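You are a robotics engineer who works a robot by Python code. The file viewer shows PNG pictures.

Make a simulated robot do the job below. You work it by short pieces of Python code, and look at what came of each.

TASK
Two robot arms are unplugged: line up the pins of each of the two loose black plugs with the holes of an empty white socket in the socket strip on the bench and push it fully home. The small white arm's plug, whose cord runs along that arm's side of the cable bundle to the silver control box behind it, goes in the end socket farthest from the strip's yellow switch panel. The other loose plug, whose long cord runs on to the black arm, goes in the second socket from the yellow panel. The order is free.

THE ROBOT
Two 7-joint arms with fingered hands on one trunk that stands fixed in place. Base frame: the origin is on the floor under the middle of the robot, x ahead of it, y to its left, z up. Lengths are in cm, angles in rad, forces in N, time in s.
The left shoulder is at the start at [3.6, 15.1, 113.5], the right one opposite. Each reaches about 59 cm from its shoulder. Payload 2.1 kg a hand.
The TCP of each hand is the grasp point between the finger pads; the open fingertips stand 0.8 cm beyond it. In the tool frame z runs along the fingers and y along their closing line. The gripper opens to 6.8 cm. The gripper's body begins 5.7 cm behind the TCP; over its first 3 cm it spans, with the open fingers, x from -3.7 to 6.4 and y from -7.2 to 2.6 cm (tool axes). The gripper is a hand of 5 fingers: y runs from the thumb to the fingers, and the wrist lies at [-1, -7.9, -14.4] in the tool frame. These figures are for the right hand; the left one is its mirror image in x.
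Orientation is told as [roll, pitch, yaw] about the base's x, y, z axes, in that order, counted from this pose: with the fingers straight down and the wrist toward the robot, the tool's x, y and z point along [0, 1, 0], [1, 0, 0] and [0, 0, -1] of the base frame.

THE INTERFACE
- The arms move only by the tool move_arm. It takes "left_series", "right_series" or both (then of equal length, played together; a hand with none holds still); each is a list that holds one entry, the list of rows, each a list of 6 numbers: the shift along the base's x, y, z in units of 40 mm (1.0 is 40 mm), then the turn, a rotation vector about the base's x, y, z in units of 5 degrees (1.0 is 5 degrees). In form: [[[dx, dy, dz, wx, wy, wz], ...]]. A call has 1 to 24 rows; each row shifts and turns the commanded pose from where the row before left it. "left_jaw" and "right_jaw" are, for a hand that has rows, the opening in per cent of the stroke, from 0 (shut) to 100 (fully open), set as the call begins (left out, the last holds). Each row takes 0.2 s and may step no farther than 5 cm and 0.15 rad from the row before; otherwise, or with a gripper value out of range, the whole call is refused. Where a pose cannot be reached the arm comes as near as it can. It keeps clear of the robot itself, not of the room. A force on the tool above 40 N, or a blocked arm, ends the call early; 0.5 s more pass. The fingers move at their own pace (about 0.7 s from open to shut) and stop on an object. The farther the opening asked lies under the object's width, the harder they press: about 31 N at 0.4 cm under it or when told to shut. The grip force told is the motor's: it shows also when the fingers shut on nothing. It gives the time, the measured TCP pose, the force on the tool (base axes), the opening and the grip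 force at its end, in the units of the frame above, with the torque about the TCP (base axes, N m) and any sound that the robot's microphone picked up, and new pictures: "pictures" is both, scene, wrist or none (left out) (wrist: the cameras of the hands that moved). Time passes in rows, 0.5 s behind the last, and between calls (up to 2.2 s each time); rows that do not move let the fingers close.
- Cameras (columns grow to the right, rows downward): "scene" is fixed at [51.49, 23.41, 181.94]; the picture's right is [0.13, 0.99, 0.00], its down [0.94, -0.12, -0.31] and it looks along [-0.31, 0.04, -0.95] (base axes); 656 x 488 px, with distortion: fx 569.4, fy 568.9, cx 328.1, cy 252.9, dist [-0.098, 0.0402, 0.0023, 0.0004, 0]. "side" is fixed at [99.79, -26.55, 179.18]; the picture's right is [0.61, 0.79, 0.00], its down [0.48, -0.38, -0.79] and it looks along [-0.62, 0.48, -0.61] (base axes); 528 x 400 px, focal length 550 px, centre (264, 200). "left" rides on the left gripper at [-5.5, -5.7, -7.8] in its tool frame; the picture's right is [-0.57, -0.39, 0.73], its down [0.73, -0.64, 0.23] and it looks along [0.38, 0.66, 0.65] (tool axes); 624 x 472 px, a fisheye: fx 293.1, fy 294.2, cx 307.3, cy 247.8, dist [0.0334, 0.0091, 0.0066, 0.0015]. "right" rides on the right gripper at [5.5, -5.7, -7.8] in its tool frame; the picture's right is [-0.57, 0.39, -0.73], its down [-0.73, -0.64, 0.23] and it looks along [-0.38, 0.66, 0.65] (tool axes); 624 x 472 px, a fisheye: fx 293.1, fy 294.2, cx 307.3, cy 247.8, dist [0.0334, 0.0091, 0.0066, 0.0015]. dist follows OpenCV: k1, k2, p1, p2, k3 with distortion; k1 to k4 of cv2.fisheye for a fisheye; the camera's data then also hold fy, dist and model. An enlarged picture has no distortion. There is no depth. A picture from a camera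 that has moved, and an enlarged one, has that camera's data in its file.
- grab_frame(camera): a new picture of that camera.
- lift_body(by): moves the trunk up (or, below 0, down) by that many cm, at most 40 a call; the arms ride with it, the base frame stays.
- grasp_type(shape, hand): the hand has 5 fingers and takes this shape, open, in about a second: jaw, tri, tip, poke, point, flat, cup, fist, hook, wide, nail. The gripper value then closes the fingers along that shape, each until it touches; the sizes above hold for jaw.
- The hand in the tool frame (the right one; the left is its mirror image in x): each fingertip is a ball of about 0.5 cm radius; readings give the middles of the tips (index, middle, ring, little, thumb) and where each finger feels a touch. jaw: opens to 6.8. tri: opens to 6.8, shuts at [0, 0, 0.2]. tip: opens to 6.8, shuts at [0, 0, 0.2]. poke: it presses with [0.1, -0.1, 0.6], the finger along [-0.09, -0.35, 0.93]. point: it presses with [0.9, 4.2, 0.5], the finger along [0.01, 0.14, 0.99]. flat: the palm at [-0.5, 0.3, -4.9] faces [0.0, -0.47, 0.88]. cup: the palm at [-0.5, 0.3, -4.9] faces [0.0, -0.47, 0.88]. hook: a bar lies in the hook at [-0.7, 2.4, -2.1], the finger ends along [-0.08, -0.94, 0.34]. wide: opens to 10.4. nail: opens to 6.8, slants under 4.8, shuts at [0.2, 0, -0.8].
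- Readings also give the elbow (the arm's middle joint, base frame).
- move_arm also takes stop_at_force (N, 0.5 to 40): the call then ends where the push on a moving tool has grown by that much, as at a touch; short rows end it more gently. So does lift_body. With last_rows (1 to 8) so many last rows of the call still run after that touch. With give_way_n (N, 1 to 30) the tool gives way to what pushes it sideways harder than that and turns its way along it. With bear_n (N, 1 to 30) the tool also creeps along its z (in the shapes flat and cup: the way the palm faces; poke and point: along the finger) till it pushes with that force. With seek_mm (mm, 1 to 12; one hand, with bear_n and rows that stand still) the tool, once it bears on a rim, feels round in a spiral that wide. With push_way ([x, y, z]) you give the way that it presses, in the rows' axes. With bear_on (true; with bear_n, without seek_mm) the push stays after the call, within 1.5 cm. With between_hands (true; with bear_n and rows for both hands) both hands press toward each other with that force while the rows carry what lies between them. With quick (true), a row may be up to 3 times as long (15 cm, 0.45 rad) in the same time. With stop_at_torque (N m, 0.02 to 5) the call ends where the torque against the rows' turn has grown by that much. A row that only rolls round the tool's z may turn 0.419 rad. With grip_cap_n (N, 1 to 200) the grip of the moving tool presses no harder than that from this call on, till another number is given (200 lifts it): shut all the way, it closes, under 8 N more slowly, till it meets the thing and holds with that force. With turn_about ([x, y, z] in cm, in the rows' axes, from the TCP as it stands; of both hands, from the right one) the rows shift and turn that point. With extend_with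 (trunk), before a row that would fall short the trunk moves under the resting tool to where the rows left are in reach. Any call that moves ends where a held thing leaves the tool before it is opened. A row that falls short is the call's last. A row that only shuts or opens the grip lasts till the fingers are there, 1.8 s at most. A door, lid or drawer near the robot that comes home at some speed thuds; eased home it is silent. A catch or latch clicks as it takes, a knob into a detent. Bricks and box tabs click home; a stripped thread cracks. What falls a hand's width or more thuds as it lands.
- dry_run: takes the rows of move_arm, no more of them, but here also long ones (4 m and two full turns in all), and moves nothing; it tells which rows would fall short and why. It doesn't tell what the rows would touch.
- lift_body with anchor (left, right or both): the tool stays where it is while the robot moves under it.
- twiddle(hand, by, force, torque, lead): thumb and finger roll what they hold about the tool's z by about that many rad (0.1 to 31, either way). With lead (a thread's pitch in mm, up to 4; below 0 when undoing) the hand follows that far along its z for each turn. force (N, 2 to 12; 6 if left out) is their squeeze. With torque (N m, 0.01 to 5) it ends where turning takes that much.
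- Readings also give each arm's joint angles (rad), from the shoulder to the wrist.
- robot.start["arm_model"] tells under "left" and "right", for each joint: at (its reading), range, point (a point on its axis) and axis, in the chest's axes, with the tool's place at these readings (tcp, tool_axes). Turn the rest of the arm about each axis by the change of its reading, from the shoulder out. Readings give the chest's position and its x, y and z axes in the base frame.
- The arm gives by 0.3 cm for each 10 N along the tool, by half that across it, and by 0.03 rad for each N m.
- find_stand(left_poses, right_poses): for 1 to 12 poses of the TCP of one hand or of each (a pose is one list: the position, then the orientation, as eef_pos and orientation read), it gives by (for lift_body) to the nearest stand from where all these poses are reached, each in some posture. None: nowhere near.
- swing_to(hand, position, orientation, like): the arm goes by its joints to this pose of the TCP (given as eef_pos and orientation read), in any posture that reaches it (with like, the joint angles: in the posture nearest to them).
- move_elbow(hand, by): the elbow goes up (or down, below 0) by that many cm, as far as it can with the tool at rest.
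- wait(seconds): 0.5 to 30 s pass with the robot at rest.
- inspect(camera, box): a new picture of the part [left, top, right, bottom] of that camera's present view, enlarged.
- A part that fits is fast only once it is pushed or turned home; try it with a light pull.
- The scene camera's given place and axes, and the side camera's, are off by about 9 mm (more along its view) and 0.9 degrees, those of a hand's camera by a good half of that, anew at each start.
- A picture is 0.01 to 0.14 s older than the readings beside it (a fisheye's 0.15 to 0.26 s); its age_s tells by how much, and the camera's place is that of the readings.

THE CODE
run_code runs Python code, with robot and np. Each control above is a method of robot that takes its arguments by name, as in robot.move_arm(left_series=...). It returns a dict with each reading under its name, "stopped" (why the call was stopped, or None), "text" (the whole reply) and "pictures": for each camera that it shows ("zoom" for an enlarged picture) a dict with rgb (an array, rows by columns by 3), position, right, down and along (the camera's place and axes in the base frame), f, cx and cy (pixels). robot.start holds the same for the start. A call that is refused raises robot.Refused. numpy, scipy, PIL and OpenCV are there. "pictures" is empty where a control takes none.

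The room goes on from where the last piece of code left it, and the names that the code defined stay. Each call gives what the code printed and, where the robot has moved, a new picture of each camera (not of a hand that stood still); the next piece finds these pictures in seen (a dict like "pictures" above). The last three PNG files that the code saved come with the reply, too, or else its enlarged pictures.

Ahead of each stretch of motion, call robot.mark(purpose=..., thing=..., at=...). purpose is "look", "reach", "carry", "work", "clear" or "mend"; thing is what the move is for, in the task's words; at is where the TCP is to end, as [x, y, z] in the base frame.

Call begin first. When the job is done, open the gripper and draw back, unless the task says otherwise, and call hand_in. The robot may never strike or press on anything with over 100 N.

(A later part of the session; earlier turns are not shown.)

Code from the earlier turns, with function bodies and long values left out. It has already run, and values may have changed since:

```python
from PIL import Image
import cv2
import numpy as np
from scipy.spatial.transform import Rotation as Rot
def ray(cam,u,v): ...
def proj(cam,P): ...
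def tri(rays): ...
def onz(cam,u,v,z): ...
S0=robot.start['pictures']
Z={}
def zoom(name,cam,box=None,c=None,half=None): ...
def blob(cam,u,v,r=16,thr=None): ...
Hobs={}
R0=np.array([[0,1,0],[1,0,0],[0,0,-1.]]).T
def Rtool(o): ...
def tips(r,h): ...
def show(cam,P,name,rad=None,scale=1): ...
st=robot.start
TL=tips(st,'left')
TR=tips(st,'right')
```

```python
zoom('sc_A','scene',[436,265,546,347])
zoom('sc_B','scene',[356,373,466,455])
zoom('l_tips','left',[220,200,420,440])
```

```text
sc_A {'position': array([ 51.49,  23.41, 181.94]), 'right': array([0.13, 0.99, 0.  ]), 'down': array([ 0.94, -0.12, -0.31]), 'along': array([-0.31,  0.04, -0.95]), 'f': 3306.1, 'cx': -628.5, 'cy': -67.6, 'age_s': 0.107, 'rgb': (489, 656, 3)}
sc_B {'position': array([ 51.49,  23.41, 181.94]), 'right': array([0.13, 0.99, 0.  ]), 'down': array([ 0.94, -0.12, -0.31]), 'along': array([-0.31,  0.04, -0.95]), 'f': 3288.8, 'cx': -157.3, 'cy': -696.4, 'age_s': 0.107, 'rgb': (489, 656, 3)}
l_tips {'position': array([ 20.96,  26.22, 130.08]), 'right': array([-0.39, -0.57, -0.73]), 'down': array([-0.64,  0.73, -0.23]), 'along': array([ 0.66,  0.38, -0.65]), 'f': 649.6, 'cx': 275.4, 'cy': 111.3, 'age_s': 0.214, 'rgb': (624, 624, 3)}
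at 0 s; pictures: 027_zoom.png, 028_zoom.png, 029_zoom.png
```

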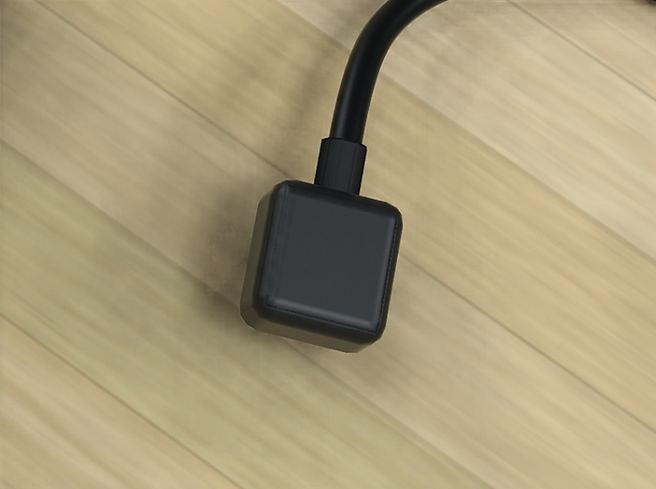

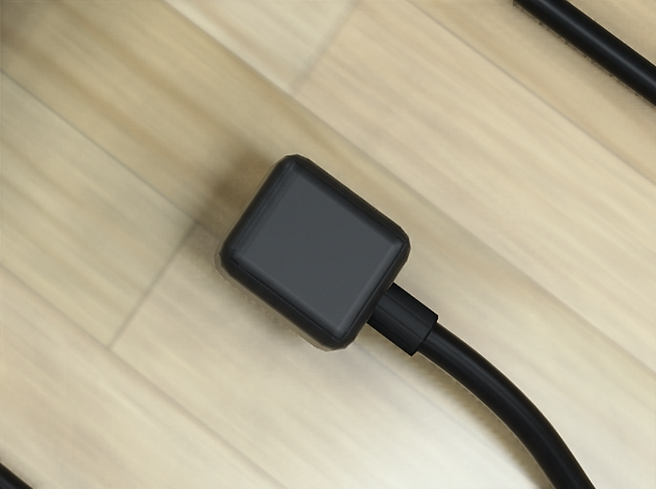

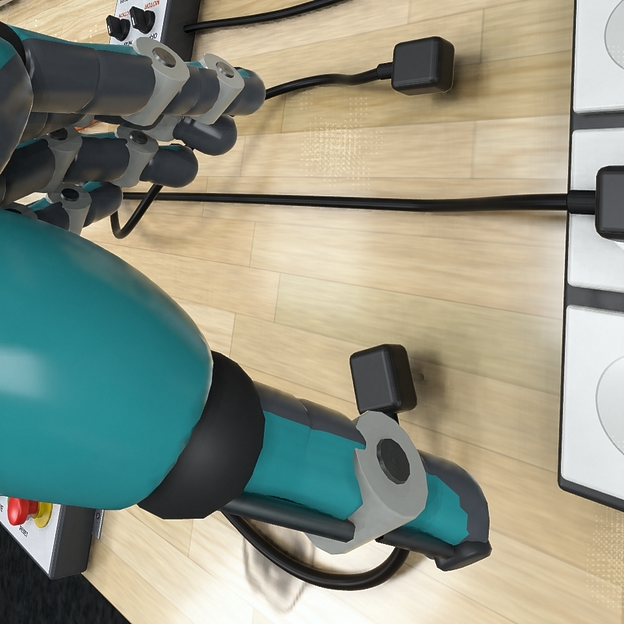

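```python
from scipy.optimize import least_squares
CN={'sc':'scene','sd':'side','l':'left','r':'right'}
def cname(z): return CN[z.split('_')[0]]
def corr(cam,c):
    B=np.array([cam['right'],cam['down'],cam['along']],float).T
    U,_,Vt=np.linalg.svd(B);B=U@Vt
    B2=B@Rot.from_rotvec(c[3:]).as_matrix()
    o=dict(cam);o['position']=np.array(cam['position'])+B@c[:3];o['right'],o['down'],o['along']=B2.T
    return o
OBS=[]
for n,l in Hobs.items():
    for z,uv in l: OBS.append((z,n,uv,0.7))
OBS+=[('r_strip','2+',blob(Z['r_strip'],61,277,16),0.8),('r_strip','2-',blob(Z['r_strip'],137,293,16),0.8)]
for n,l in {'Y1':[(250,82),(130,84),(400,325),(483,433)],'Y2':[(477,268),(351,107),(128,428),(485,319)],'Y3':[(336,460),(337,252),(132,283),(583,338)],'Y4':[(108,266),(105,227),(396,160),(583,440)]}.items():
    for z,uv in zip(('sc_Y','sd_Y','l_Y','r_strip'),l): OBS.append((z,n,uv,1.5))
OBS+=[('sc_B','T1',(296,93),3),('sd_B','T1',(168,185),3),('sc_B','T2',(196,226),3),('sd_B','T2',(163,277),3),('sc_B','T3',(110,346),3),('sd_B','T3',(158,365),3)]
KNOWN={}
for i in range(5): KNOWN['L%d'%i]=TL[i];KNOWN['R%d'%i]=TR[i]
Z['r_0']=S0['right'];Z['l_0']=S0['left']
OBS+=[('sc_L','L0',(227,421),6),('sc_L','L3',(408,368),6),('sc_L','L2',(347,407),7),('sc_R','R0',(386,396),6),('sc_R','R3',(213,398),8),
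('sd_L','L0',(271,299),4),('sd_L','L4',(137,199),4),('sd_L','L3',(349,230),4),('sd_L','L2',(329,274),4),('sd_R','R0',(394,353),5),('sd_R','R3',(272,360),5),
('l_tips','L0',(243,92),5),('l_tips','L1',(215,135),5),('l_tips','L2',(177,167),5),('l_tips','L3',(103,200),5),('l_tips','L4',(450,500),8),
('r_0','R0',(329,244),2.5),('r_0','R4',(256,406),4),('r_0','R2',(355,274),3)]
CC={c:np.zeros(6) for c in CN.values()};PT={}
def BA(verbose=True):
    global CC,PT
    names=sorted({o[1] for o in OBS if o[1] not in KNOWN})
    P0=[tri([ray(corr(Z[z],CC[cname(z)]),*uv) for z,n,uv,s in OBS if n==nm])[0] for nm in names]
    cams=list(CN.values())
    x0=np.concatenate([np.concatenate([CC[c] for c in cams]),np.ravel(P0)])
    def unpack(x): return {c:x[6*i:6*i+6] for i,c in enumerate(cams)},{n:x[24+3*i:27+3*i] for i,n in enumerate(names)}
    def res(x):
        C,P=unpack(x);r=[];cc={}
        for z,n,uv,s in OBS:
            if z not in cc: cc[z]=corr(Z[z],C[cname(z)])
            r+=list((proj(cc[z],KNOWN[n] if n in KNOWN else P[n])-uv)/s)
        for c in cams:
            k=1 if c in('scene','side') else 0.55
            r+=list(C[c][:3]/(np.array([.5,.5,.9])*k))+list(C[c][3:]/(0.009*k))
        r+=[(P['E+'][2]-P['2-'][2])/0.02,(P['E-'][2]-P['2+'][2])/0.02,(P['Y1'][2]-P['Y2'][2])/0.02,(P['Y4'][2]-P['Y3'][2])/0.02]
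        return np.array(r)
    s=least_squares(res,x0,loss='soft_l1',f_scale=2)
    CC,PT=unpack(s.x);r=res(s.x)
    if verbose:
        cov=np.linalg.inv(s.jac.T@s.jac);sd=np.sqrt(np.diag(cov))
        for c in cams: print(c,CC[c][:3],np.degrees(CC[c][3:]))
        for i,n in enumerate(names): print(n,PT[n],sd[24+3*i:27+3*i])
        print([(o[0],o[1],(r[2*i:2*i+2]*o[3]).round(1).tolist()) for i,o in enumerate(OBS) if np.abs(r[2*i:2*i+2]).max()>1.2])
BA()
def C(z): return corr(Z[z],CC[cname(z)])
print(np.linalg.norm(PT['E+']-PT['E-']),np.linalg.norm(PT['2+']-PT['2-']),np.linalg.norm(PT['E+']-PT['2+']))
d=PT['E+']-PT['2-'];print(np.degrees(np.arctan2(d[1],d[0])))
```

```text
scene [-0.5  -0.23  1.09] [ 0.04 -0.03  0.36]
side [0.25 0.27 0.43] [-0.07 -0.17  0.02]
left [-0.02 -0.3   0.29] [ 0.01  0.04 -0.04]
right [-0.09 -0.2   0.07] [-0.11 -0.05  0.2 ]
2+ [38.09 25.12 94.98] [0.09 0.08 0.14]
2- [39.43 23.79 94.98] [0.09 0.08 0.14]
E+ [24.94 38.24 94.97] [0.1  0.1  0.14]
E- [26.28 36.9  94.98] [0.1  0.1  0.14]
T1 [45.16 35.72 90.94] [0.13 0.14 0.27]
T2 [48.2  32.51 91.03] [0.13 0.13 0.26]
T3 [50.86 29.79 90.9 ] [0.13 0.13 0.25]
Y1 [46.02 11.56 94.01] [0.11 0.08 0.15]
Y2 [51.64 17.2  94.01] [0.11 0.09 0.15]
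Y3 [55.94 12.97 94.02] [0.12 0.09 0.16]
Y4 [50.29  7.34 94.02] [0.12 0.09 0.16]
[('r_strip', 'Y1', [0.4, -4.0]), ('r_strip', 'Y3', [-1.5, 4.5]), ('l_tips', 'L4', [-4.7, 11.6])]
1.9000630192633687 1.8934198224244796 18.574025970364815
135.06932341219448
at 0 s; pictures: none, as the robot has not moved
```

```python
from scipy.spatial import ConvexHull
from scipy.ndimage import map_coordinates, gaussian_filter
sph=np.array([[np.cos(a)*np.cos(b),np.sin(a)*np.cos(b),np.sin(b)] for a in np.linspace(0,2*np.pi,16,endpoint=False) for b in np.linspace(-np.pi/2,np.pi/2,9)])
def boxpts(dim,r):
    cs=np.array([[i,j,k] for i in(-1,1) for j in(-1,1) for k in(-1,1)])*(np.array(dim)/2-r)
    return (cs[:,None]+r*sph[None]).reshape(-1,3)
def projN(cam,P):
    d=P-cam['position'];z=d@cam['along']
    return np.stack([cam['cx']+cam['f']*(d@cam['right'])/z,cam['cy']+cam.get('fy',cam['f'])*(d@cam['down'])/z],1)
def plugR(p): return Rot.from_euler('xyz',p[3:6]).as_matrix()
def hull(cam,p,dim,r):
    uv=projN(cam,boxpts(dim,r)@plugR(p).T+p[:3]);return ConvexHull(uv)
def edges(cam,p,dim,r,rng=10,skip=None):
    h=hull(cam,p,dim,r);V=h.points[h.vertices];g=gaussian_filter(cam['rgb'].astype(float).mean(2),0.8)
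    V2=np.vstack([V,V[:1]]);s=np.r_[0,np.cumsum(np.linalg.norm(np.diff(V2,axis=0),axis=1))];out=[]
    for t in np.linspace(0,s[-1],120,endpoint=False):
        q=np.array([np.interp(t,s,V2[:,0]),np.interp(t,s,V2[:,1])])
        n=h.equations[np.argmax(h.equations[:,:2]@q+h.equations[:,2]),:2]
        ts=np.arange(-rng,rng+.01,.25);pp=q+ts[:,None]*n
        pr=map_coordinates(g,[pp[:,1],pp[:,0]],order=1,mode='nearest');gr=np.gradient(pr)*4;i=np.argmax(gr)
        if gr[i]>6 and 1<i<len(ts)-2 and pr[max(0,i-10)]<95: out.append(pp[i])
    return np.array(out)
def sdist(cam,p,dim,r,E):
    h=hull(cam,p,dim,r);return (E@h.equations[:,:2].T+h.equations[:,2]).max(1)
def drawplug(cam,p,dim,r,E=None,extra=()):
    im=cam['rgb'].copy();h=hull(cam,p,dim,r)
    cv2.polylines(im,[np.round(h.points[h.vertices]).astype(np.int32)],True,(255,0,0),1)
    for s in(-1,1):
        q=projN(cam,np.array([[0,s*.95,-dim[2]/2],[0,s*.95,-dim[2]/2-1.9]])@plugR(p).T+p[:3]);cv2.line(im,tuple(np.round(q[0]).astype(int).tolist()),tuple(np.round(q[1]).astype(int).tolist()),(0,255,255),1)
    if E is not None:
        for e in E: cv2.circle(im,(int(round(e[0])),int(round(e[1]))),1,(0,255,0),-1)
    for e in extra:
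        q=projN(cam,np.array([e]))[0];cv2.circle(im,(int(round(q[0])),int(round(q[1]))),3,(255,0,255),1)
    return im
zoom('sc_3','scene',[311,262,421,344]);zoom('l_B','left',[340,193,406,259]);zoom('l_A','left',[318,328,384,394]);zoom('l_3','left',[425,250,495,320])
views={'A':['sc_A','sd_A','l_A'],'B':['sc_B','sd_B','l_B'],'3':['sc_3','sd_strip','l_3']}
a0=tri([ray(C('sc_A'),322,266),ray(C('sd_A'),262,200)])[0];b0=tri([ray(C('sc_B'),314,252),ray(C('sd_B'),245,203)])[0]
PL={'A':np.r_[a0,0,0,np.radians(165)],'B':np.r_[b0,0,0,np.radians(50)],'3':np.r_[32.18,31.02,96.2,0,0,np.radians(45)]}
dim=np.array([3.8,3.6,2.4]);rr=0.4
for it,rng in enumerate((16,10,6,4)):
    E={(n,z):edges(C(z),PL[n],dim,rr,rng) for n in views for z in views[n]}
    cams={z:C(z) for n in views for z in views[n]}
    def res(x):
        r=[]
        for i,n in enumerate(views):
            for z in views[n]: r+=list(sdist(cams[z],x[6*i:6*i+6],x[18:21],x[21],E[n,z]))
        return np.array(r)
    s=least_squares(res,np.r_[PL['A'],PL['B'],PL['3'],dim,rr],loss='cauchy',f_scale=1.5,max_nfev=25,x_scale=np.r_[[1,1,1,.3,.3,.3]*3,1,1,1,1])
    for i,n in enumerate(views): PL[n]=s.x[6*i:6*i+6]
    dim=s.x[18:21];rr=s.x[21]
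for n in PL: print(n,PL[n][:3],np.degrees(PL[n][3:]))
print(dim,rr,np.median(np.abs(s.fun)))
for n,f in zip(views,'abc'):
    ims=[drawplug(cams[z],PL[n],dim,rr,E[n,z]) for z in views[n]]
    Image.fromarray(np.hstack([cv2.resize(i,(int(i.shape[1]*480/i.shape[0]),480)) for i in ims])).save(f+'.png')
```

```text
sc_3 {'position': array([ 51.49,  23.41, 181.94]), 'right': array([0.13, 0.99, 0.  ]), 'down': array([ 0.94, -0.12, -0.31]), 'along': array([-0.31,  0.04, -0.95]), 'f': 3376.6, 'cx': 102.3, 'cy': -53.9, 'age_s': 0.107, 'rgb': (489, 656, 3)}
l_B {'position': array([ 20.96,  26.22, 130.08]), 'right': array([-0.39, -0.57, -0.73]), 'down': array([-0.64,  0.73, -0.23]), 'along': array([ 0.66,  0.38, -0.65]), 'f': 2327.8, 'cx': -229.0, 'cy': 492.8, 'age_s': 0.214, 'rgb': (624, 624, 3)}
l_A {'position': array([ 20.96,  26.22, 130.08]), 'right': array([-0.39, -0.57, -0.73]), 'down': array([-0.64,  0.73, -0.23]), 'along': array([ 0.66,  0.38, -0.65]), 'f': 2308.5, 'cx': -65.2, 'cy': -643.7, 'age_s': 0.214, 'rgb': (624, 624, 3)}
l_3 {'position': array([ 20.96,  26.22, 130.08]), 'right': array([-0.39, -0.57, -0.73]), 'down': array([-0.64,  0.73, -0.23]), 'along': array([ 0.66,  0.38, -0.65]), 'f': 1926.5, 'cx': -812.7, 'cy': 28.7, 'age_s': 0.214, 'rgb': (624, 624, 3)}
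A [35.28 50.46 94.11] [  0.75  -0.45 157.39]
B [49.31 35.   94.07] [-0.78 -1.01 45.86]
3 [32.19 30.97 96.24] [-3.82  2.18 44.8 ]
[3.91 3.53 2.36] 0.5463496512873571 0.4562435239944733
at 0 s; pictures: a.png, b.png, c.png
```

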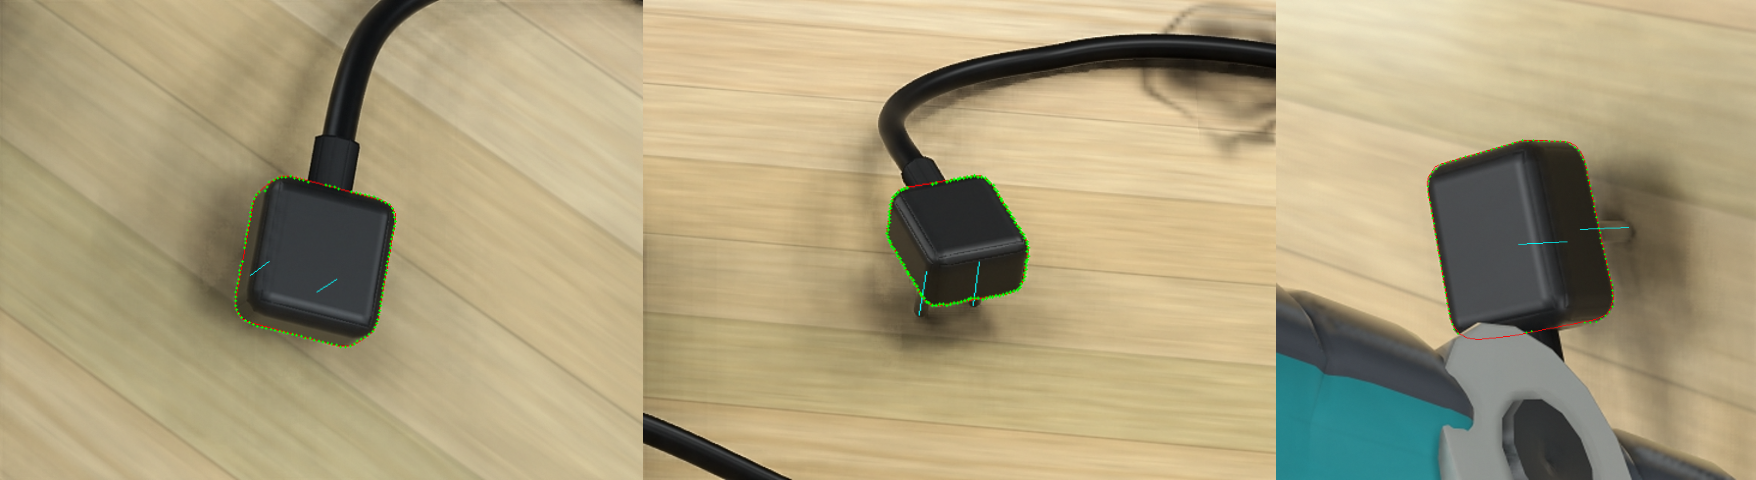

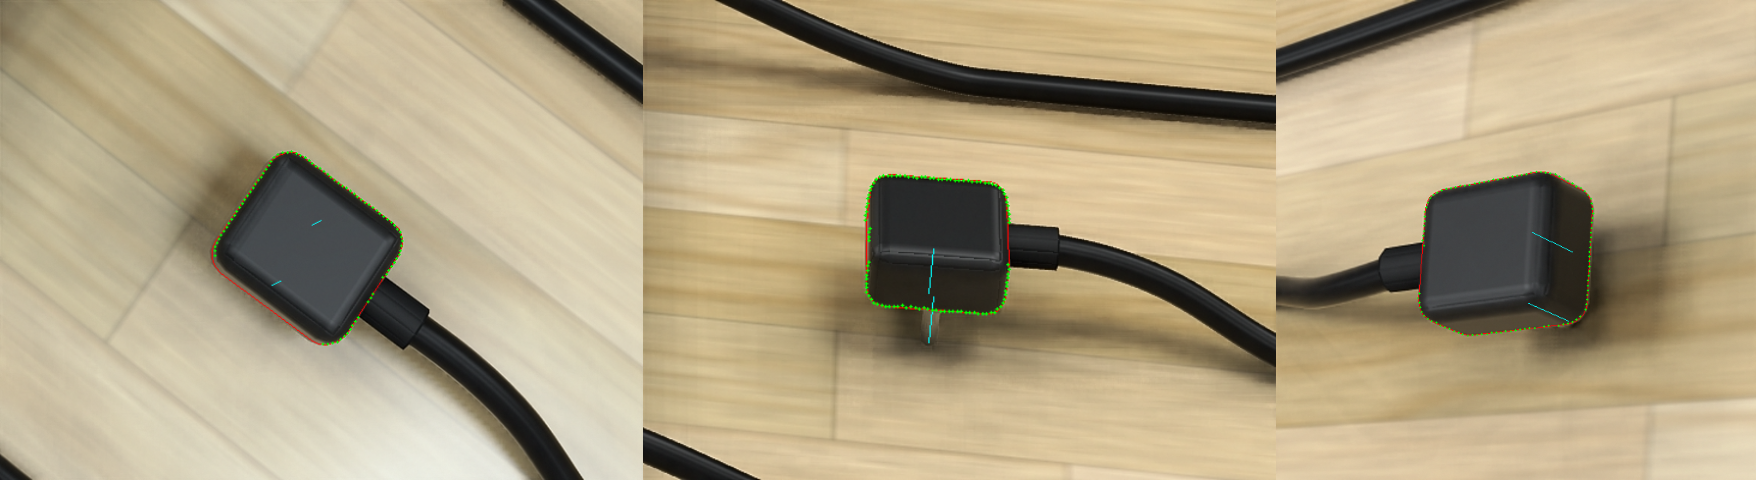

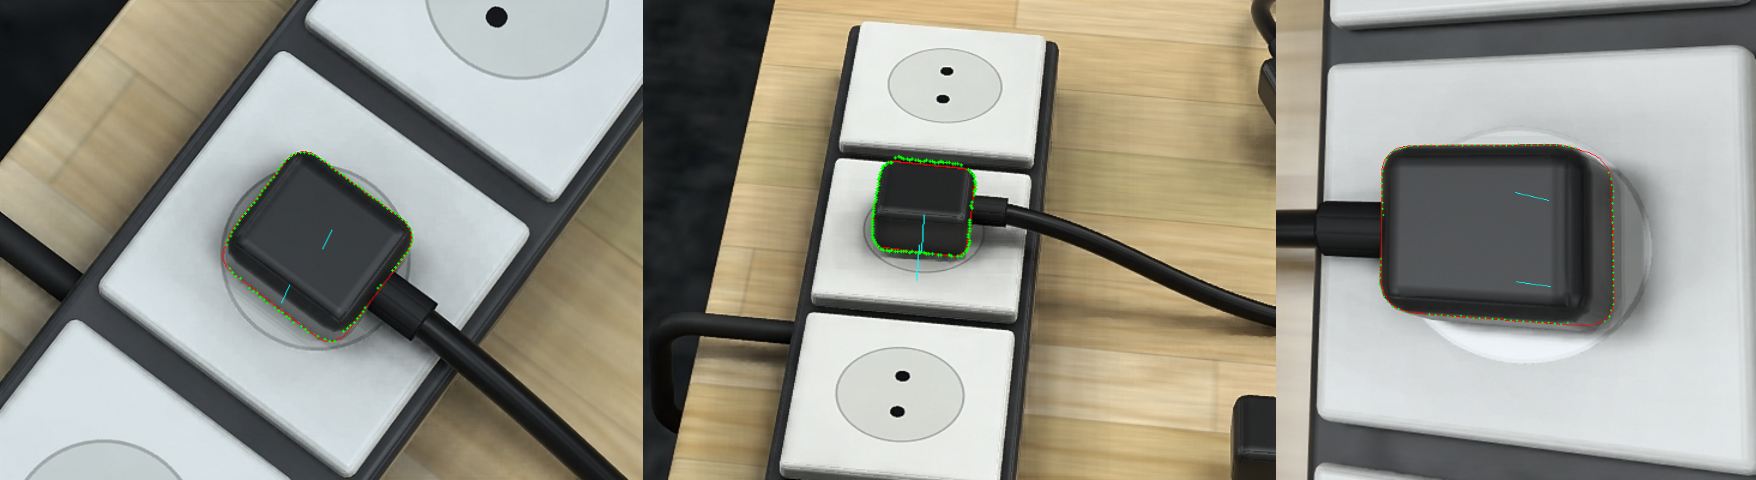

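```python
def ori(R): return Rot.from_matrix(R@R0.T).as_euler('xyz')
def Rg(yaw,tilt=0,lean=0):
    # yaw in deg; tilt: about the closing line (wrist toward -x tool for tilt>0); lean about tool x
    return Rot.from_euler('z',yaw,degrees=True).as_matrix()@R0@Rot.from_euler('y',tilt,degrees=True).as_matrix()@Rot.from_euler('x',lean,degrees=True).as_matrix()
def pose(p,R): return [float(v) for v in list(p)+list(ori(R))]
SE=(PT['E+']+PT['E-'])/2;S2=(PT['2+']+PT['2-'])/2
print(SE,S2,Rg(-45,20))
for t in (0,10,20,30):
    for nm,ps in (('A',[pose([35.3,50.5,94.3],Rg(67.4,t)),pose([25.6,37.6,96.4],Rg(-45,t)),pose([25.6,37.6,100],Rg(-45,t))]),('B',[pose([49.3,35,94.3],Rg(-44,t)),pose([49.3,35,100],Rg(-44,t)),pose([38.8,24.5,96.4],Rg(-45,t))])):
        r=robot.find_stand(left_poses=ps);print(t,nm,r['text'])
```

```text
[25.61 37.57 94.98] [38.76 24.46 94.98] [[ 0.66  0.71  0.24]
 [ 0.66 -0.71  0.24]
 [ 0.34  0.   -0.94]]
0 A by: 0.0
0 B by: None
10 A by: None
10 B by: None
20 A by: None
20 B by: None
30 A by: None
30 B by: None
at 0 s; pictures: scene, side
```

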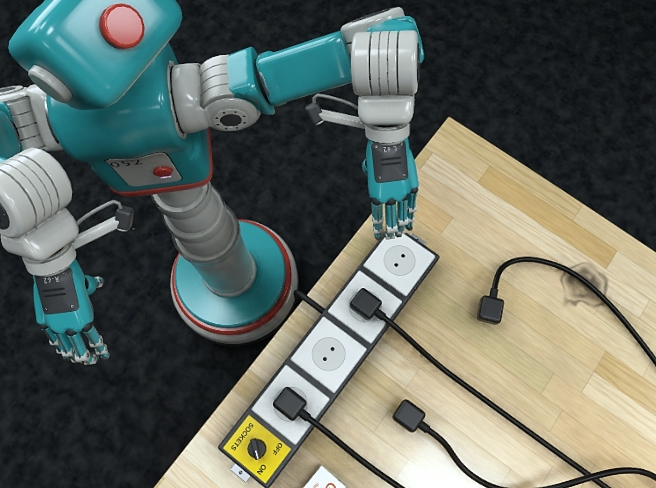

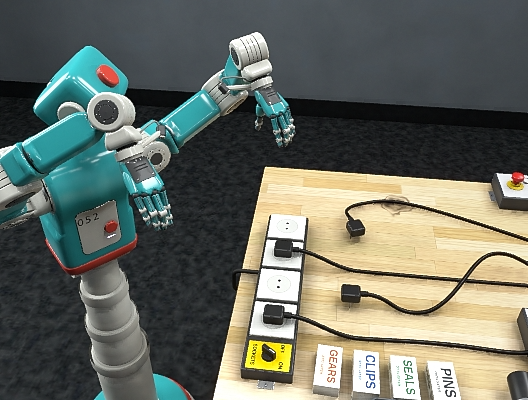

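```python
AM=robot.start['arm_model']
CH=(np.array(st['chest position']),np.array(st['chest axes']).T)
def fk(q,h='left',ch=None):
    m=AM[h];ch=ch or CH
    R=np.eye(3);t=np.zeros(3);pts=[];ax=[]
    for i in range(7):
        a=np.array(m['axis'][i]);a=a/np.linalg.norm(a);p=np.array(m['point'][i])
        pts.append(ch[0]+ch[1]@(R@p+t));ax.append(ch[1]@R@a)
        Ri=Rot.from_rotvec(a*(q[i]-m['at'][i])).as_matrix()
        t=t+R@(p-Ri@p);R=R@Ri
    return ch[0]+ch[1]@(R@np.array(m['tcp'])+t),ch[1]@R@np.array(m['tool_axes']).T,np.array(pts),np.array(ax)
def ik(p,R,q0,h='left',ch=None,marg=0.0,n=60):
    rg=np.array(AM[h]['range']);lo,hi=rg[:,0]+marg,rg[:,1]-marg;q=np.clip(np.array(q0,float),lo,hi)
    for it in range(n):
        P,Rr,pts,ax=fk(q,h,ch);e=np.r_[np.array(p)-P,20*Rot.from_matrix(R@Rr.T).as_rotvec()]
        if np.linalg.norm(e)<0.02: break
        J=np.vstack([np.cross(ax,P-pts).T,20*ax.T]);free=np.ones(7,bool)
        for k in range(3):
            Jf=J*free;dq=Jf.T@np.linalg.solve(Jf@Jf.T+2*np.eye(6),e)
            bad=((q<=lo+1e-6)&(dq<0))|((q>=hi-1e-6)&(dq>0))
            if not bad.any():break
            free&=~bad
        dq*=min(1,0.4/np.abs(dq).max());q=np.clip(q+dq,lo,hi)
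    return q,float(np.linalg.norm(e))
q0=np.array(st['left_joint angles']);P,R_,pts_,_=fk(q0);print(P,pts_)
SH=pts_[1];WL=R_.T@(pts_[5]-P);print('wrist in tool',WL)
for nm,p,y in (('B',[49.3,35,94.3],-44),('A',[35.3,50.5,94.3],67.4),('2',[38.8,24.5,96.4],-45),('E',[25.6,37.6,96.4],-45)):
    print(nm)
    for lean in (0,-10,-20,10):
        print(' lean',lean,[round(float(np.linalg.norm(np.array(p)+Rg(y,t,lean)@WL-SH)),1) for t in (-20,-10,0,10,20,30,40,50,60)])
for e in (0.035,0.2,0.4,0.6):
    q=q0.copy();q[3]=e;print(e,np.linalg.norm(fk(q)[2][5]-SH))
```

```text
[ 26.3   31.37 122.53] [[  3.67   9.09 113.56]
 [  3.67  15.01 113.56]
 [  3.53  21.26 115.54]
 [  4.9   35.28 121.97]
 [  9.23  35.97 127.34]
 [ 18.36  32.37 136.91]
 [ 21.67  32.36 132.52]]
wrist in tool [  0.99  -7.92 -14.38]
B
 lean 0 [53.4, 51.0, 48.6, 46.2, 43.8, 41.7, 39.9, 38.5, 37.6]
 lean -10 [52.6, 50.5, 48.3, 46.1, 44.0, 42.2, 40.5, 39.3, 38.5]
 lean -20 [52.0, 50.1, 48.3, 46.4, 44.7, 43.1, 41.7, 40.7, 40.0]
 lean 10 [54.3, 51.7, 49.1, 46.6, 44.1, 41.8, 39.9, 38.3, 37.4]
A
 lean 0 [38.7, 39.3, 40.1, 41.0, 42.2, 43.4, 44.8, 46.1, 47.5]
 lean -10 [36.9, 37.4, 38.1, 39.0, 40.1, 41.3, 42.5, 43.8, 45.0]
 lean -20 [35.6, 36.0, 36.7, 37.4, 38.4, 39.4, 40.5, 41.6, 42.7]
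 lean 10 [41.0, 41.6, 42.4, 43.4, 44.6, 45.9, 47.2, 48.6, 50.0]
2
 lean 0 [39.0, 36.6, 34.2, 31.8, 29.6, 27.5, 25.8, 24.6, 23.9]
 lean -10 [38.1, 35.9, 33.8, 31.6, 29.6, 27.7, 26.2, 25.1, 24.5]
 lean -20 [37.4, 35.5, 33.7, 31.8, 30.1, 28.6, 27.3, 26.3, 25.8]
 lean 10 [40.0, 37.5, 35.0, 32.5, 30.1, 28.0, 26.2, 24.8, 24.1]
E
 lean 0 [38.5, 36.1, 33.6, 31.2, 28.9, 26.8, 25.1, 23.8, 23.1]
 lean -10 [38.7, 36.6, 34.5, 32.4, 30.4, 28.6, 27.2, 26.1, 25.5]
 lean -20 [39.0, 37.3, 35.5, 33.8, 32.1, 30.7, 29.5, 28.7, 28.2]
 lean 10 [38.3, 35.7, 33.0, 30.4, 27.8, 25.4, 23.4, 22.0, 21.2]
0.035 42.07366429562227
0.2 42.28917248777596
0.4 42.16535372354824
0.6 41.620925560961474
at 0 s; pictures: none, as the robot has not moved
```

```python
for t in (0,15,25,30,35,40,45,50):
    print(t,[robot.find_stand(left_poses=[pose(p,Rg(-44,t))])['text'] for p in ([49.3,35,94.3],[49.3,35,99],[38.8,24.5,96.4])])
rng=np.random.default_rng(0);rg=np.array(AM['left']['range'])
def sols(p,R,n=14,ch=None,h='left'):
    out=[]
    for i in range(n):
        q,e=ik(p,R,rng.uniform(rg[:,0],rg[:,1]),h,ch,0.05,80)
        if e<0.1: out.append(q)
    return out
for nm,p,R in (('B40',[49.3,35,94.3],Rg(-44,40)),('2_40',[38.8,24.5,96.4],Rg(-45,40)),('A0',[35.3,50.5,94.3],Rg(67.4)),('E0',[25.6,37.6,96.4],Rg(-45))):
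    print(nm)
    for q in sols(p,R): print('  ',q,fk(q)[2][3])
```

```text
0 ['by: None', 'by: None', 'by: 0.0']
15 ['by: None', 'by: None', 'by: 0.0']
25 ['by: None', 'by: None', 'by: 0.0']
30 ['by: None', 'by: None', 'by: 0.0']
35 ['by: -10.0', 'by: -10.0', 'by: 0.0']
40 ['by: -10.0', 'by: 0.0', 'by: 0.0']
45 ['by: -10.0', 'by: -10.0', 'by: 0.0']
50 ['by: -10.0', 'by: -10.0', 'by: 0.0']
B40
   [ 1.83  0.27  2.5   0.92 -1.23 -0.73 -2.68] [ 24.36  22.23 115.29]
   [ 1.76  0.2   2.32  0.92 -1.08 -0.82 -2.62] [ 24.77  21.16 114.33]
   [ 0.96  0.37  0.42  0.92 -2.71  1.11  1.51] [ 20.67  23.8  102.73]
   [ 1.15  0.9  -0.99  0.92  1.39 -0.63 -1.16] [ 17.78  30.79 107.62]
   [ 1.15  0.9  -0.97  0.92  1.38 -0.64 -1.16] [ 17.77  30.76 107.52]
   [ 0.92  0.66 -0.21  0.92 -2.23  0.91  1.8 ] [ 18.51  28.01 103.86]
2_40
   [ 2.15 -0.3   2.43  2.07  2.47  1.1  -0.06] [ 23.27  10.08 122.22]
   [ 0.33  0.84 -0.11  2.07  0.64 -1.21 -0.55] [ 9.94 31.04 99.88]
   [ 0.58  1.2  -0.59  2.07 -2.46  0.95  2.95] [ 10.02  34.85 106.53]
   [-0.82  1.99  0.47  2.07 -2.7   0.58 -2.54] [ 12.88  34.45 118.1 ]
   [-1.04  1.88  0.78  2.07  0.55 -0.66  0.38] [ 11.99  35.26 115.6 ]
   [ 0.43  1.08 -0.36  2.07 -2.46  1.05  2.82] [  9.81  33.81 103.96]
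   [ 0.44  0.1   0.37  2.07 -2.81  1.6   1.88] [13.61 18.07 94.19]
A0
code15:24: RuntimeWarning: divide by zero encountered in scalar divide
  dq*=min(1,0.4/np.abs(dq).max());q=np.clip(q+dq,lo,hi)
   [-1.1   2.07  0.43  0.9   1.62 -0.73  1.14] [ 15.11  33.64 115.84]
   [ 0.88  0.73  0.34  0.9  -0.07 -1.32  0.46] [ 16.58  30.27 104.41]
   [-1.09  2.09  0.38  0.9   1.66 -0.71  1.13] [ 15.3   33.5  116.05]
   [ 0.95  0.61  0.6   0.9  -0.33 -1.29  0.31] [ 18.19  28.69 104.33]
   [ 1.96  1.13 -2.48  0.9   1.47 -0.8   1.13] [ 14.51  34.09 114.98]
E0
   [1.71 0.31 1.75 1.54 1.82 1.94 0.54] [ 23.65  24.14 114.49]
   [ 2.65  1.91 -2.35  1.54  1.83 -1.43 -1.05] [  2.13  36.18 107.84]
   [-0.58  2.44 -0.83  1.54  0.86  1.07  0.74] [ 14.4   30.58 124.77]
   [ 1.75  1.78 -1.78  1.55 -1.    1.16  1.98] [  1.73  36.9  112.82]
   [ 2.22  1.82 -2.11  1.55 -1.14  1.27  2.04] [  1.68  36.72 110.7 ]
   [-0.48  2.37 -0.79  1.54 -2.43 -1.   -2.32] [ 12.78  31.54 124.83]
   [ 0.17  0.87  0.74  1.54  1.33 -1.94 -1.04] [  6.78  32.79 101.01]
   [1.7  0.31 1.74 1.55 1.83 1.95 0.54] [ 23.67  24.11 114.32]
at 0 s; pictures: scene, side
```

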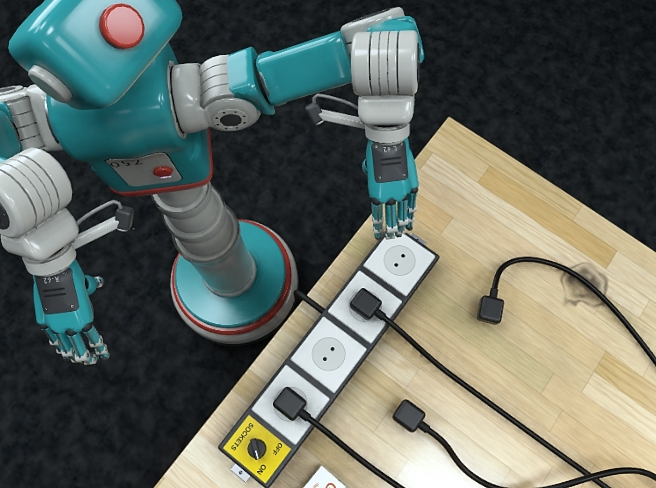

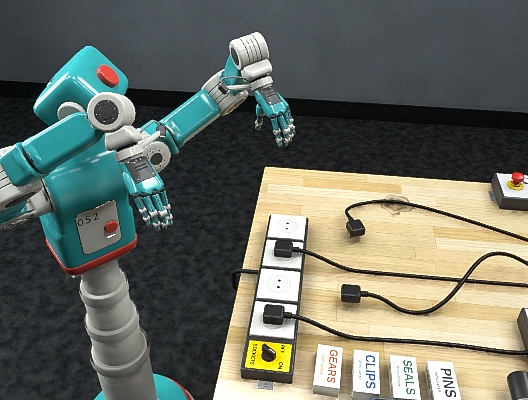

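```python
def row(p0,Ra,p1,Rb): return [float(v) for v in list((np.array(p1)-np.array(p0))/4)+list(np.degrees(Rot.from_matrix(Rb@Ra.T).as_rotvec())/5)]
cur=(np.array(st['left_eef_pos']),Rtool(st['left_orientation']))
def dry(way,start=None):
    p,R=start or cur;rows=[]
    for p1,R1 in way: rows.append(row(p,R,p1,R1));p,R=p1,R1
    r=robot.dry_run(left_series=[rows]);return r
A_=np.array([35.3,50.5,94.3]);B_=np.array([49.3,35,94.3]);up=np.array([0,0,1.])
for t in (0,10,-10):
    way=[(A_+6*up,Rg(67.4,t)),(A_,Rg(67.4,t)),(A_+5*up,Rg(67.4,t)),(SE+4.5*up,Rg(-45,t)),(SE+1.3*up,Rg(-45,t)),(SE+8*up,Rg(-45,t))]
    r=dry(way);print('A',t,r['text'])
print({k:v for k,v in r.items() if k not in('pictures','text')})
for t in (25,30,35,40):
    way=[(B_+6*up,Rg(-44,t)),(B_,Rg(-44,t)),(B_+5*up,Rg(-44,t)),(S2+4.5*up,Rg(-45,t)),(S2+1.3*up,Rg(-45,t)),(S2+8*up,Rg(-45,t))]
    r=dry(way);print('B',t,r['text'])
```

```text
A 0 every row is in reach
left fingertips at the last pose, as now bent (base frame): [[27.9, 34.7, 102.8], [28.7, 35.4, 102.7], [29.5, 36.1, 103.0], [30.1, 37.0, 104.2], [22.7, 40.4, 102.9]]
A 10 every row is in reach
left fingertips at the last pose, as now bent (base frame): [[27.9, 34.7, 102.8], [28.8, 35.4, 102.8], [29.5, 36.1, 103.3], [29.9, 36.8, 104.7], [22.7, 40.4, 102.9]]
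A -10 every row is in reach
left fingertips at the last pose, as now bent (base frame): [[27.9, 34.6, 102.9], [28.7, 35.3, 102.6], [29.5, 36.1, 102.7], [30.2, 37.1, 103.7], [22.7, 40.4, 102.9]]
{'stopped': None, 'every row is in reach': '', 'left fingertips at the last pose, as now bent (base frame)': [[27.9, 34.6, 102.9], [28.7, 35.3, 102.6], [29.5, 36.1, 102.7], [30.2, 37.1, 103.7], [22.7, 40.4, 102.9]]}
B 25 left hand would fall short: row 1, 2, 3 (row 1: joint 1, 5 at its end (1 is at the shoulder); short by 1.3 cm and 0.035 rad; another posture of the arm reaches the last pose; with extend_with the robot looks for a place from which the rows are in reach)
left fingertips at the last pose, as now bent (base frame): [[41.1, 21.6, 102.7], [41.9, 22.3, 103.0], [42.5, 22.9, 103.8], [42.7, 23.3, 105.3], [35.9, 27.3, 102.9]]
B 30 left hand would fall short: row 2, 3 (row 2: joint 1, 5 at its end (1 is at the shoulder); short by 6.0 cm and 0.0 rad; another posture of the arm reaches the last pose; with extend_with the robot looks for a place from which the rows are in reach)
left fingertips at the last pose, as now bent (base frame): [[41.1, 21.6, 102.6], [41.9, 22.3, 103.1], [42.5, 22.9, 103.9], [42.5, 23.2, 105.5], [35.9, 27.3, 102.9]]
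B 35 left hand would fall short: row 2, 6 (row 2: joint 1, 5 at its end (1 is at the shoulder); short by 4.0 cm and 0.0 rad; another posture of the arm reaches the last pose; with extend_with the robot looks for a place from which the rows are in reach)
left fingertips at the last pose, as now bent (base frame): [[41.2, 21.7, 102.6], [41.9, 22.3, 103.2], [42.4, 22.8, 104.1], [42.4, 23.0, 105.6], [35.9, 27.3, 102.9]]
B 40 left hand would fall short: row 2, 6 (row 2: joint 1, 5 at its end (1 is at the shoulder); short by 3.0 cm and 0.0 rad; another posture of the arm reaches the last pose; with extend_with the robot looks for a place from which the rows are in reach)
left fingertips at the last pose, as now bent (base frame): [[41.2, 21.7, 102.6], [41.9, 22.3, 103.2], [42.4, 22.7, 104.2], [42.2, 22.9, 105.7], [35.9, 27.3, 102.9]]
at 0 s; pictures: scene, side
```

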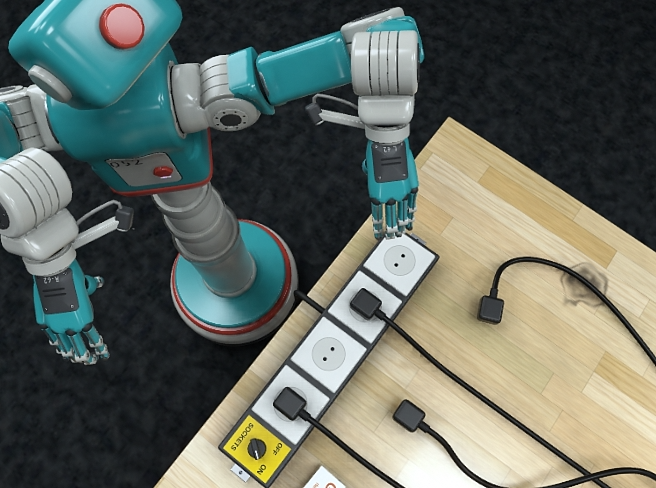

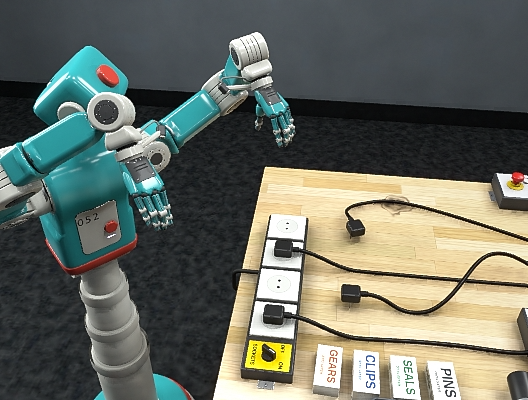

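```python
for tA in (0,10):
  for t in (30,35,40):
    way=[(A_+6*up,Rg(67.4,tA)),(A_,Rg(67.4,tA)),(A_+5*up,Rg(67.4,tA)),(SE+4.5*up,Rg(-45,tA)),(SE+1.3*up,Rg(-45,tA)),(SE+8*up,Rg(-45,tA)),
     (B_+8*up,Rg(-44,t)),(B_,Rg(-44,t)),(B_+5*up,Rg(-44,t)),(S2+4.5*up,Rg(-45,t)),(S2+1.3*up,Rg(-45,t)),(S2+8*up,Rg(-45,t))]
    r=dry(way);print(tA,t,r['text'].split('\n')[0])
def swivel(p,R,qs,n=25):
    out=[]
    for sgn in (1,-1):
        q,e=ik(p,R,qs);
        for i in range(n):
            P,Rr,pts,ax=fk(q);J=np.vstack([np.cross(ax,P-pts).T,20*ax.T]);nv=np.linalg.svd(J)[2][-1]
            if i==0: nv=nv*sgn*np.sign(nv[2])
            elif nv@last<0: nv=-nv
            last=nv;q2,e=ik(p,R,q+0.3*nv)
            if e>0.1 or np.linalg.norm(q2-q)<0.1: break
            q=q2;out.append((sgn*(i+1),q,fk(q)[2][3]))
    return sorted(out,key=lambda a:a[0])
for nm,p,R,qs in (('A',A_,Rg(67.4),[0.88,0.73,0.34,0.9,-0.07,-1.32,0.46]),('E',SE+1.3*up,Rg(-45),[0.17,0.87,0.74,1.54,1.33,-1.94,-1.04]),('B',B_,Rg(-44,35),[1.15,0.9,-0.99,0.92,1.39,-0.63,-1.16]),('2',S2+1.3*up,Rg(-45,35),[0.33,0.84,-0.11,2.07,0.64,-1.21,-0.55])):
    print(nm)
    for i,q,e in swivel(p,R,qs,14)[::2]: print('  ',i,q,e)
zoom('sc_cam','scene',[295,75,405,157]);zoom('sc_cam2','scene',[60,180,170,262]);zoom('sd_cam','side',[190,40,310,130])
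```

```text
0 30 every row is in reach
0 35 every row is in reach
0 40 every row is in reach
10 30 every row is in reach
10 35 every row is in reach
10 40 every row is in reach
A
   -13 [ 1.99  1.11 -2.57  0.9   1.52 -0.78  1.13] [ 14.72  33.94 115.29]
   -11 [ 1.8   1.19 -2.16  0.9   1.3  -0.89  1.11] [ 13.92  34.46 113.8 ]
   -9 [ 1.53  1.22 -1.68  0.9   1.11 -1.    1.06] [ 13.42  34.67 112.2 ]
   -7 [ 1.25  1.21 -1.19  0.9   0.93 -1.09  1.  ] [ 13.22  34.59 110.6 ]
   -5 [ 1.    1.14 -0.71  0.9   0.72 -1.18  0.9 ] [ 13.32  34.17 108.76]
   -3 [ 0.86  1.01 -0.26  0.9   0.45 -1.27  0.76] [ 14.01  33.15 106.66]
   -1 [ 0.84  0.83  0.15  0.9   0.11 -1.32  0.57] [ 15.54  31.37 104.9 ]
   2 [ 1.    0.56  0.7   0.9  -0.44 -1.27  0.24] [ 18.87  28.07 104.52]
   4 [ 1.17  0.44  1.05  0.9  -0.81 -1.14  0.06] [ 21.04  26.24 106.1 ]
   6 [ 1.38  0.37  1.41  0.9  -1.17 -0.96 -0.08] [ 22.53  25.25 108.8 ]
   8 [ 1.58  0.37  1.76  0.9  -1.55 -0.76 -0.14] [ 23.03  25.3  111.9 ]
   10 [ 1.76  0.43  2.08  0.9  -1.98 -0.57 -0.08] [ 22.57  26.2  114.57]
   12 [ 1.89  0.52  2.33  0.9  -2.44 -0.45  0.11] [ 21.62  27.42 116.28]
   14 [ 1.97  0.59  2.5   0.9  -2.86 -0.4   0.34] [ 20.71  28.45 117.11]
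E
   -7 [-1.15  1.35  1.19  1.55  2.08 -1.21 -1.14] [  1.68  36.84 111.83]
   -5 [-0.82  1.31  0.96  1.54  1.97 -1.29 -1.09] [  1.73  36.64 110.11]
   -3 [-0.37  1.18  0.74  1.54  1.76 -1.49 -1.03] [  2.47  35.86 106.68]
   -1 [ 0.01  0.98  0.71  1.55  1.48 -1.78 -1.02] [  4.89  34.02 102.58]
B
   -7 [ 1.75  0.81 -2.35  0.78  2.79 -0.39 -1.66] [ 20.13  29.59 113.5 ]
   -5 [ 1.63  0.87 -2.03  0.78  2.36 -0.44 -1.44] [ 19.56  30.16 112.29]
   -3 [ 1.47  0.89 -1.63  0.78  1.98 -0.54 -1.31] [ 19.1   30.42 110.75]
   -1 [ 1.29  0.87 -1.19  0.78  1.64 -0.66 -1.26] [ 18.85  30.24 108.98]
   2 [ 1.07  0.74 -0.52  0.78  1.16 -0.88 -1.31] [ 19.12  28.83 106.23]
   4 [ 1.01  0.59 -0.08  0.78  0.83 -1.02 -1.42] [ 19.9   27.02 104.84]
   6 [ 1.04  0.43  0.34  0.78  0.49 -1.13 -1.58] [ 21.09  24.79 104.39]
   8 [ 1.13  0.28  0.74  0.78  0.14 -1.19 -1.77] [ 22.46  22.68 105.11]
   10 [ 1.27  0.18  1.14  0.78 -0.22 -1.18 -1.97] [ 23.69  21.17 106.86]
   12 [ 1.44  0.14  1.55  0.78 -0.57 -1.11 -2.16] [ 24.5   20.6  109.27]
   14 [ 1.61  0.17  1.96  0.78 -0.92 -0.99 -2.31] [ 24.74  21.06 111.83]
2
   -12 [ 2.27  1.19 -2.56  2.03  0.68 -0.55  0.39] [ 12.5   34.78 117.36]
   -10 [ 1.98  1.29 -2.19  2.03  0.76 -0.64  0.19] [ 11.72  35.43 114.8 ]
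   -8 [ 1.6   1.33 -1.75  2.03  0.8  -0.72  0.07] [ 11.22  35.64 112.79]
   -6 [ 1.21  1.33 -1.31  2.03  0.82 -0.79 -0.03] [ 10.86  35.63 110.99]
   -4 [ 0.84  1.28 -0.87  2.03  0.82 -0.88 -0.14] [ 10.52  35.35 108.79]
   -2 [ 0.53  1.13 -0.45  2.03  0.81 -1.02 -0.3 ] [ 10.23  34.29 105.29]
   1 [ 0.37  0.67  0.02  2.03  0.67 -1.37 -0.7 ] [11.05 28.55 97.89]
   3 [ 0.42  0.31  0.25  2.03  0.49 -1.58 -1.02] [12.98 22.36 95.05]
   5 [ 0.54 -0.01  0.47  2.03  0.26 -1.72 -1.36] [15.54 16.04 95.08]
   7 [ 0.72 -0.27  0.73  2.03  0.01 -1.76 -1.71] [18.2  10.74 97.62]
sc_cam {'position': array([ 51.49,  23.41, 181.94]), 'right': array([0.13, 0.99, 0.  ]), 'down': array([ 0.94, -0.12, -0.31]), 'along': array([-0.31,  0.04, -0.95]), 'f': 3309.5, 'cx': 199.0, 'cy': 1048.6, 'age_s': 0.107, 'rgb': (489, 656, 3)}
sc_cam2 {'position': array([ 51.49,  23.41, 181.94]), 'right': array([0.13, 0.99, 0.  ]), 'down': array([ 0.94, -0.12, -0.31]), 'along': array([-0.31,  0.04, -0.95]), 'f': 3242.9, 'cx': 1563.2, 'cy': 432.1, 'age_s': 0.107, 'rgb': (489, 656, 3)}
sd_cam {'position': array([ 99.79, -26.55, 179.18]), 'right': array([0.61, 0.79, 0.  ]), 'down': array([ 0.48, -0.38, -0.79]), 'along': array([-0.62,  0.48, -0.61]), 'f': 2417.8, 'cx': 325.6, 'cy': 706.0, 'age_s': 0.075, 'rgb': (400, 528, 3)}
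at 0 s; pictures: scene, side, 082_zoom.png, 083_zoom.png, 084_zoom.png
```

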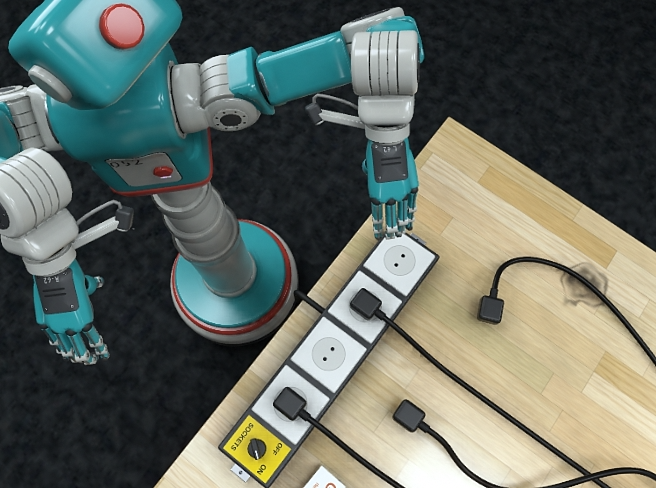

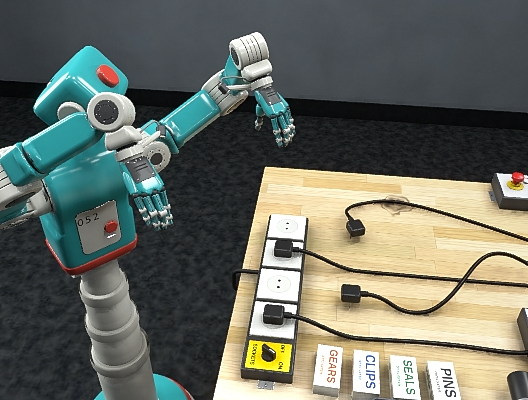

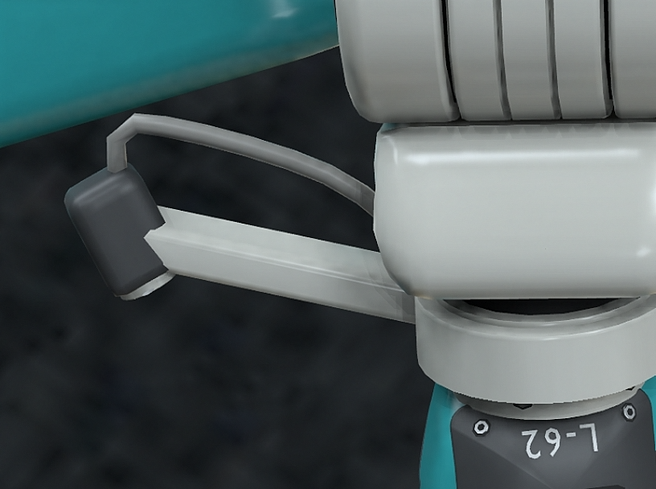

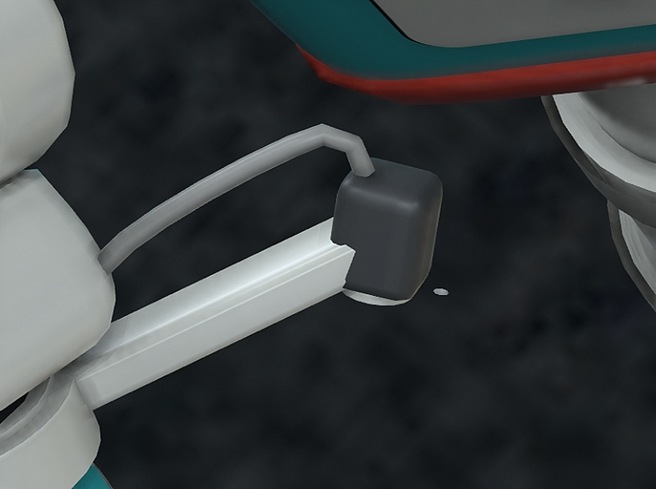

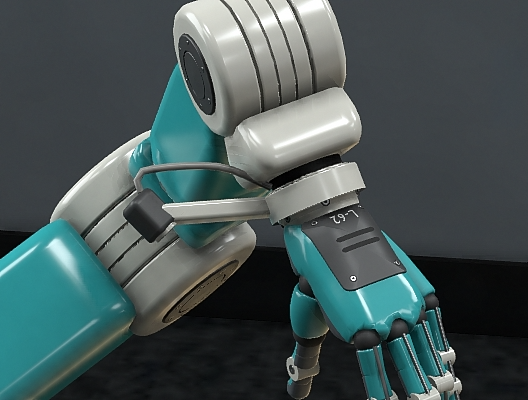

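```python
cl=S0['left'];Rs=Rtool(st['left_orientation']);ps=np.array(st['left_eef_pos'])
CT={k:Rs.T@np.array(cl[k]) for k in('right','down','along')};CT['position']=Rs.T@(cl['position']-ps)
def camat(p,R):
    o=dict(cl);o['position']=p+R@CT['position']
    for k in('right','down','along'):o[k]=R@CT[k]
    return o
U=np.array([1,1,0])/2**.5;W=np.array([-1,1,0])/2**.5
far=[u*U+w*W+91*up for u,w in((80,5),(100,0),(100,20),(130,0),(130,25),(170,0),(170,30))]
for p,y in (([30,39,114],25),([31.5,42,112],35),([32.5,44,110],45),([34,47.5,106],57),([35.3,50.5,100],67)):
    c=camat(np.array(p,float),Rg(y));print(p,y,[proj(c,f).round().astype(int).tolist() for f in far])
```

```text
[30, 39, 114] 25 [[309, 219], [267, 174], [234, 256], [224, 160], [195, 235], [196, 152], [171, 217]]
[31.5, 42, 112] 35 [[330, 187], [289, 133], [245, 216], [245, 114], [207, 189], [216, 103], [185, 168]]
[32.5, 44, 110] 45 [[351, 157], [313, 93], [257, 177], [269, 70], [222, 145], [240, 56], [202, 121]]
[34, 47.5, 106] 57 [[381, 120], [347, 41], [272, 129], [301, 13], [242, 89], [273, -3], [226, 62]]
[35.3, 50.5, 100] 67 [[398, 74], [371, -17], [275, 80], [327, -45], [254, 37], [302, -59], [244, 9]]
at 0 s; pictures: none, as the robot has not moved
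```

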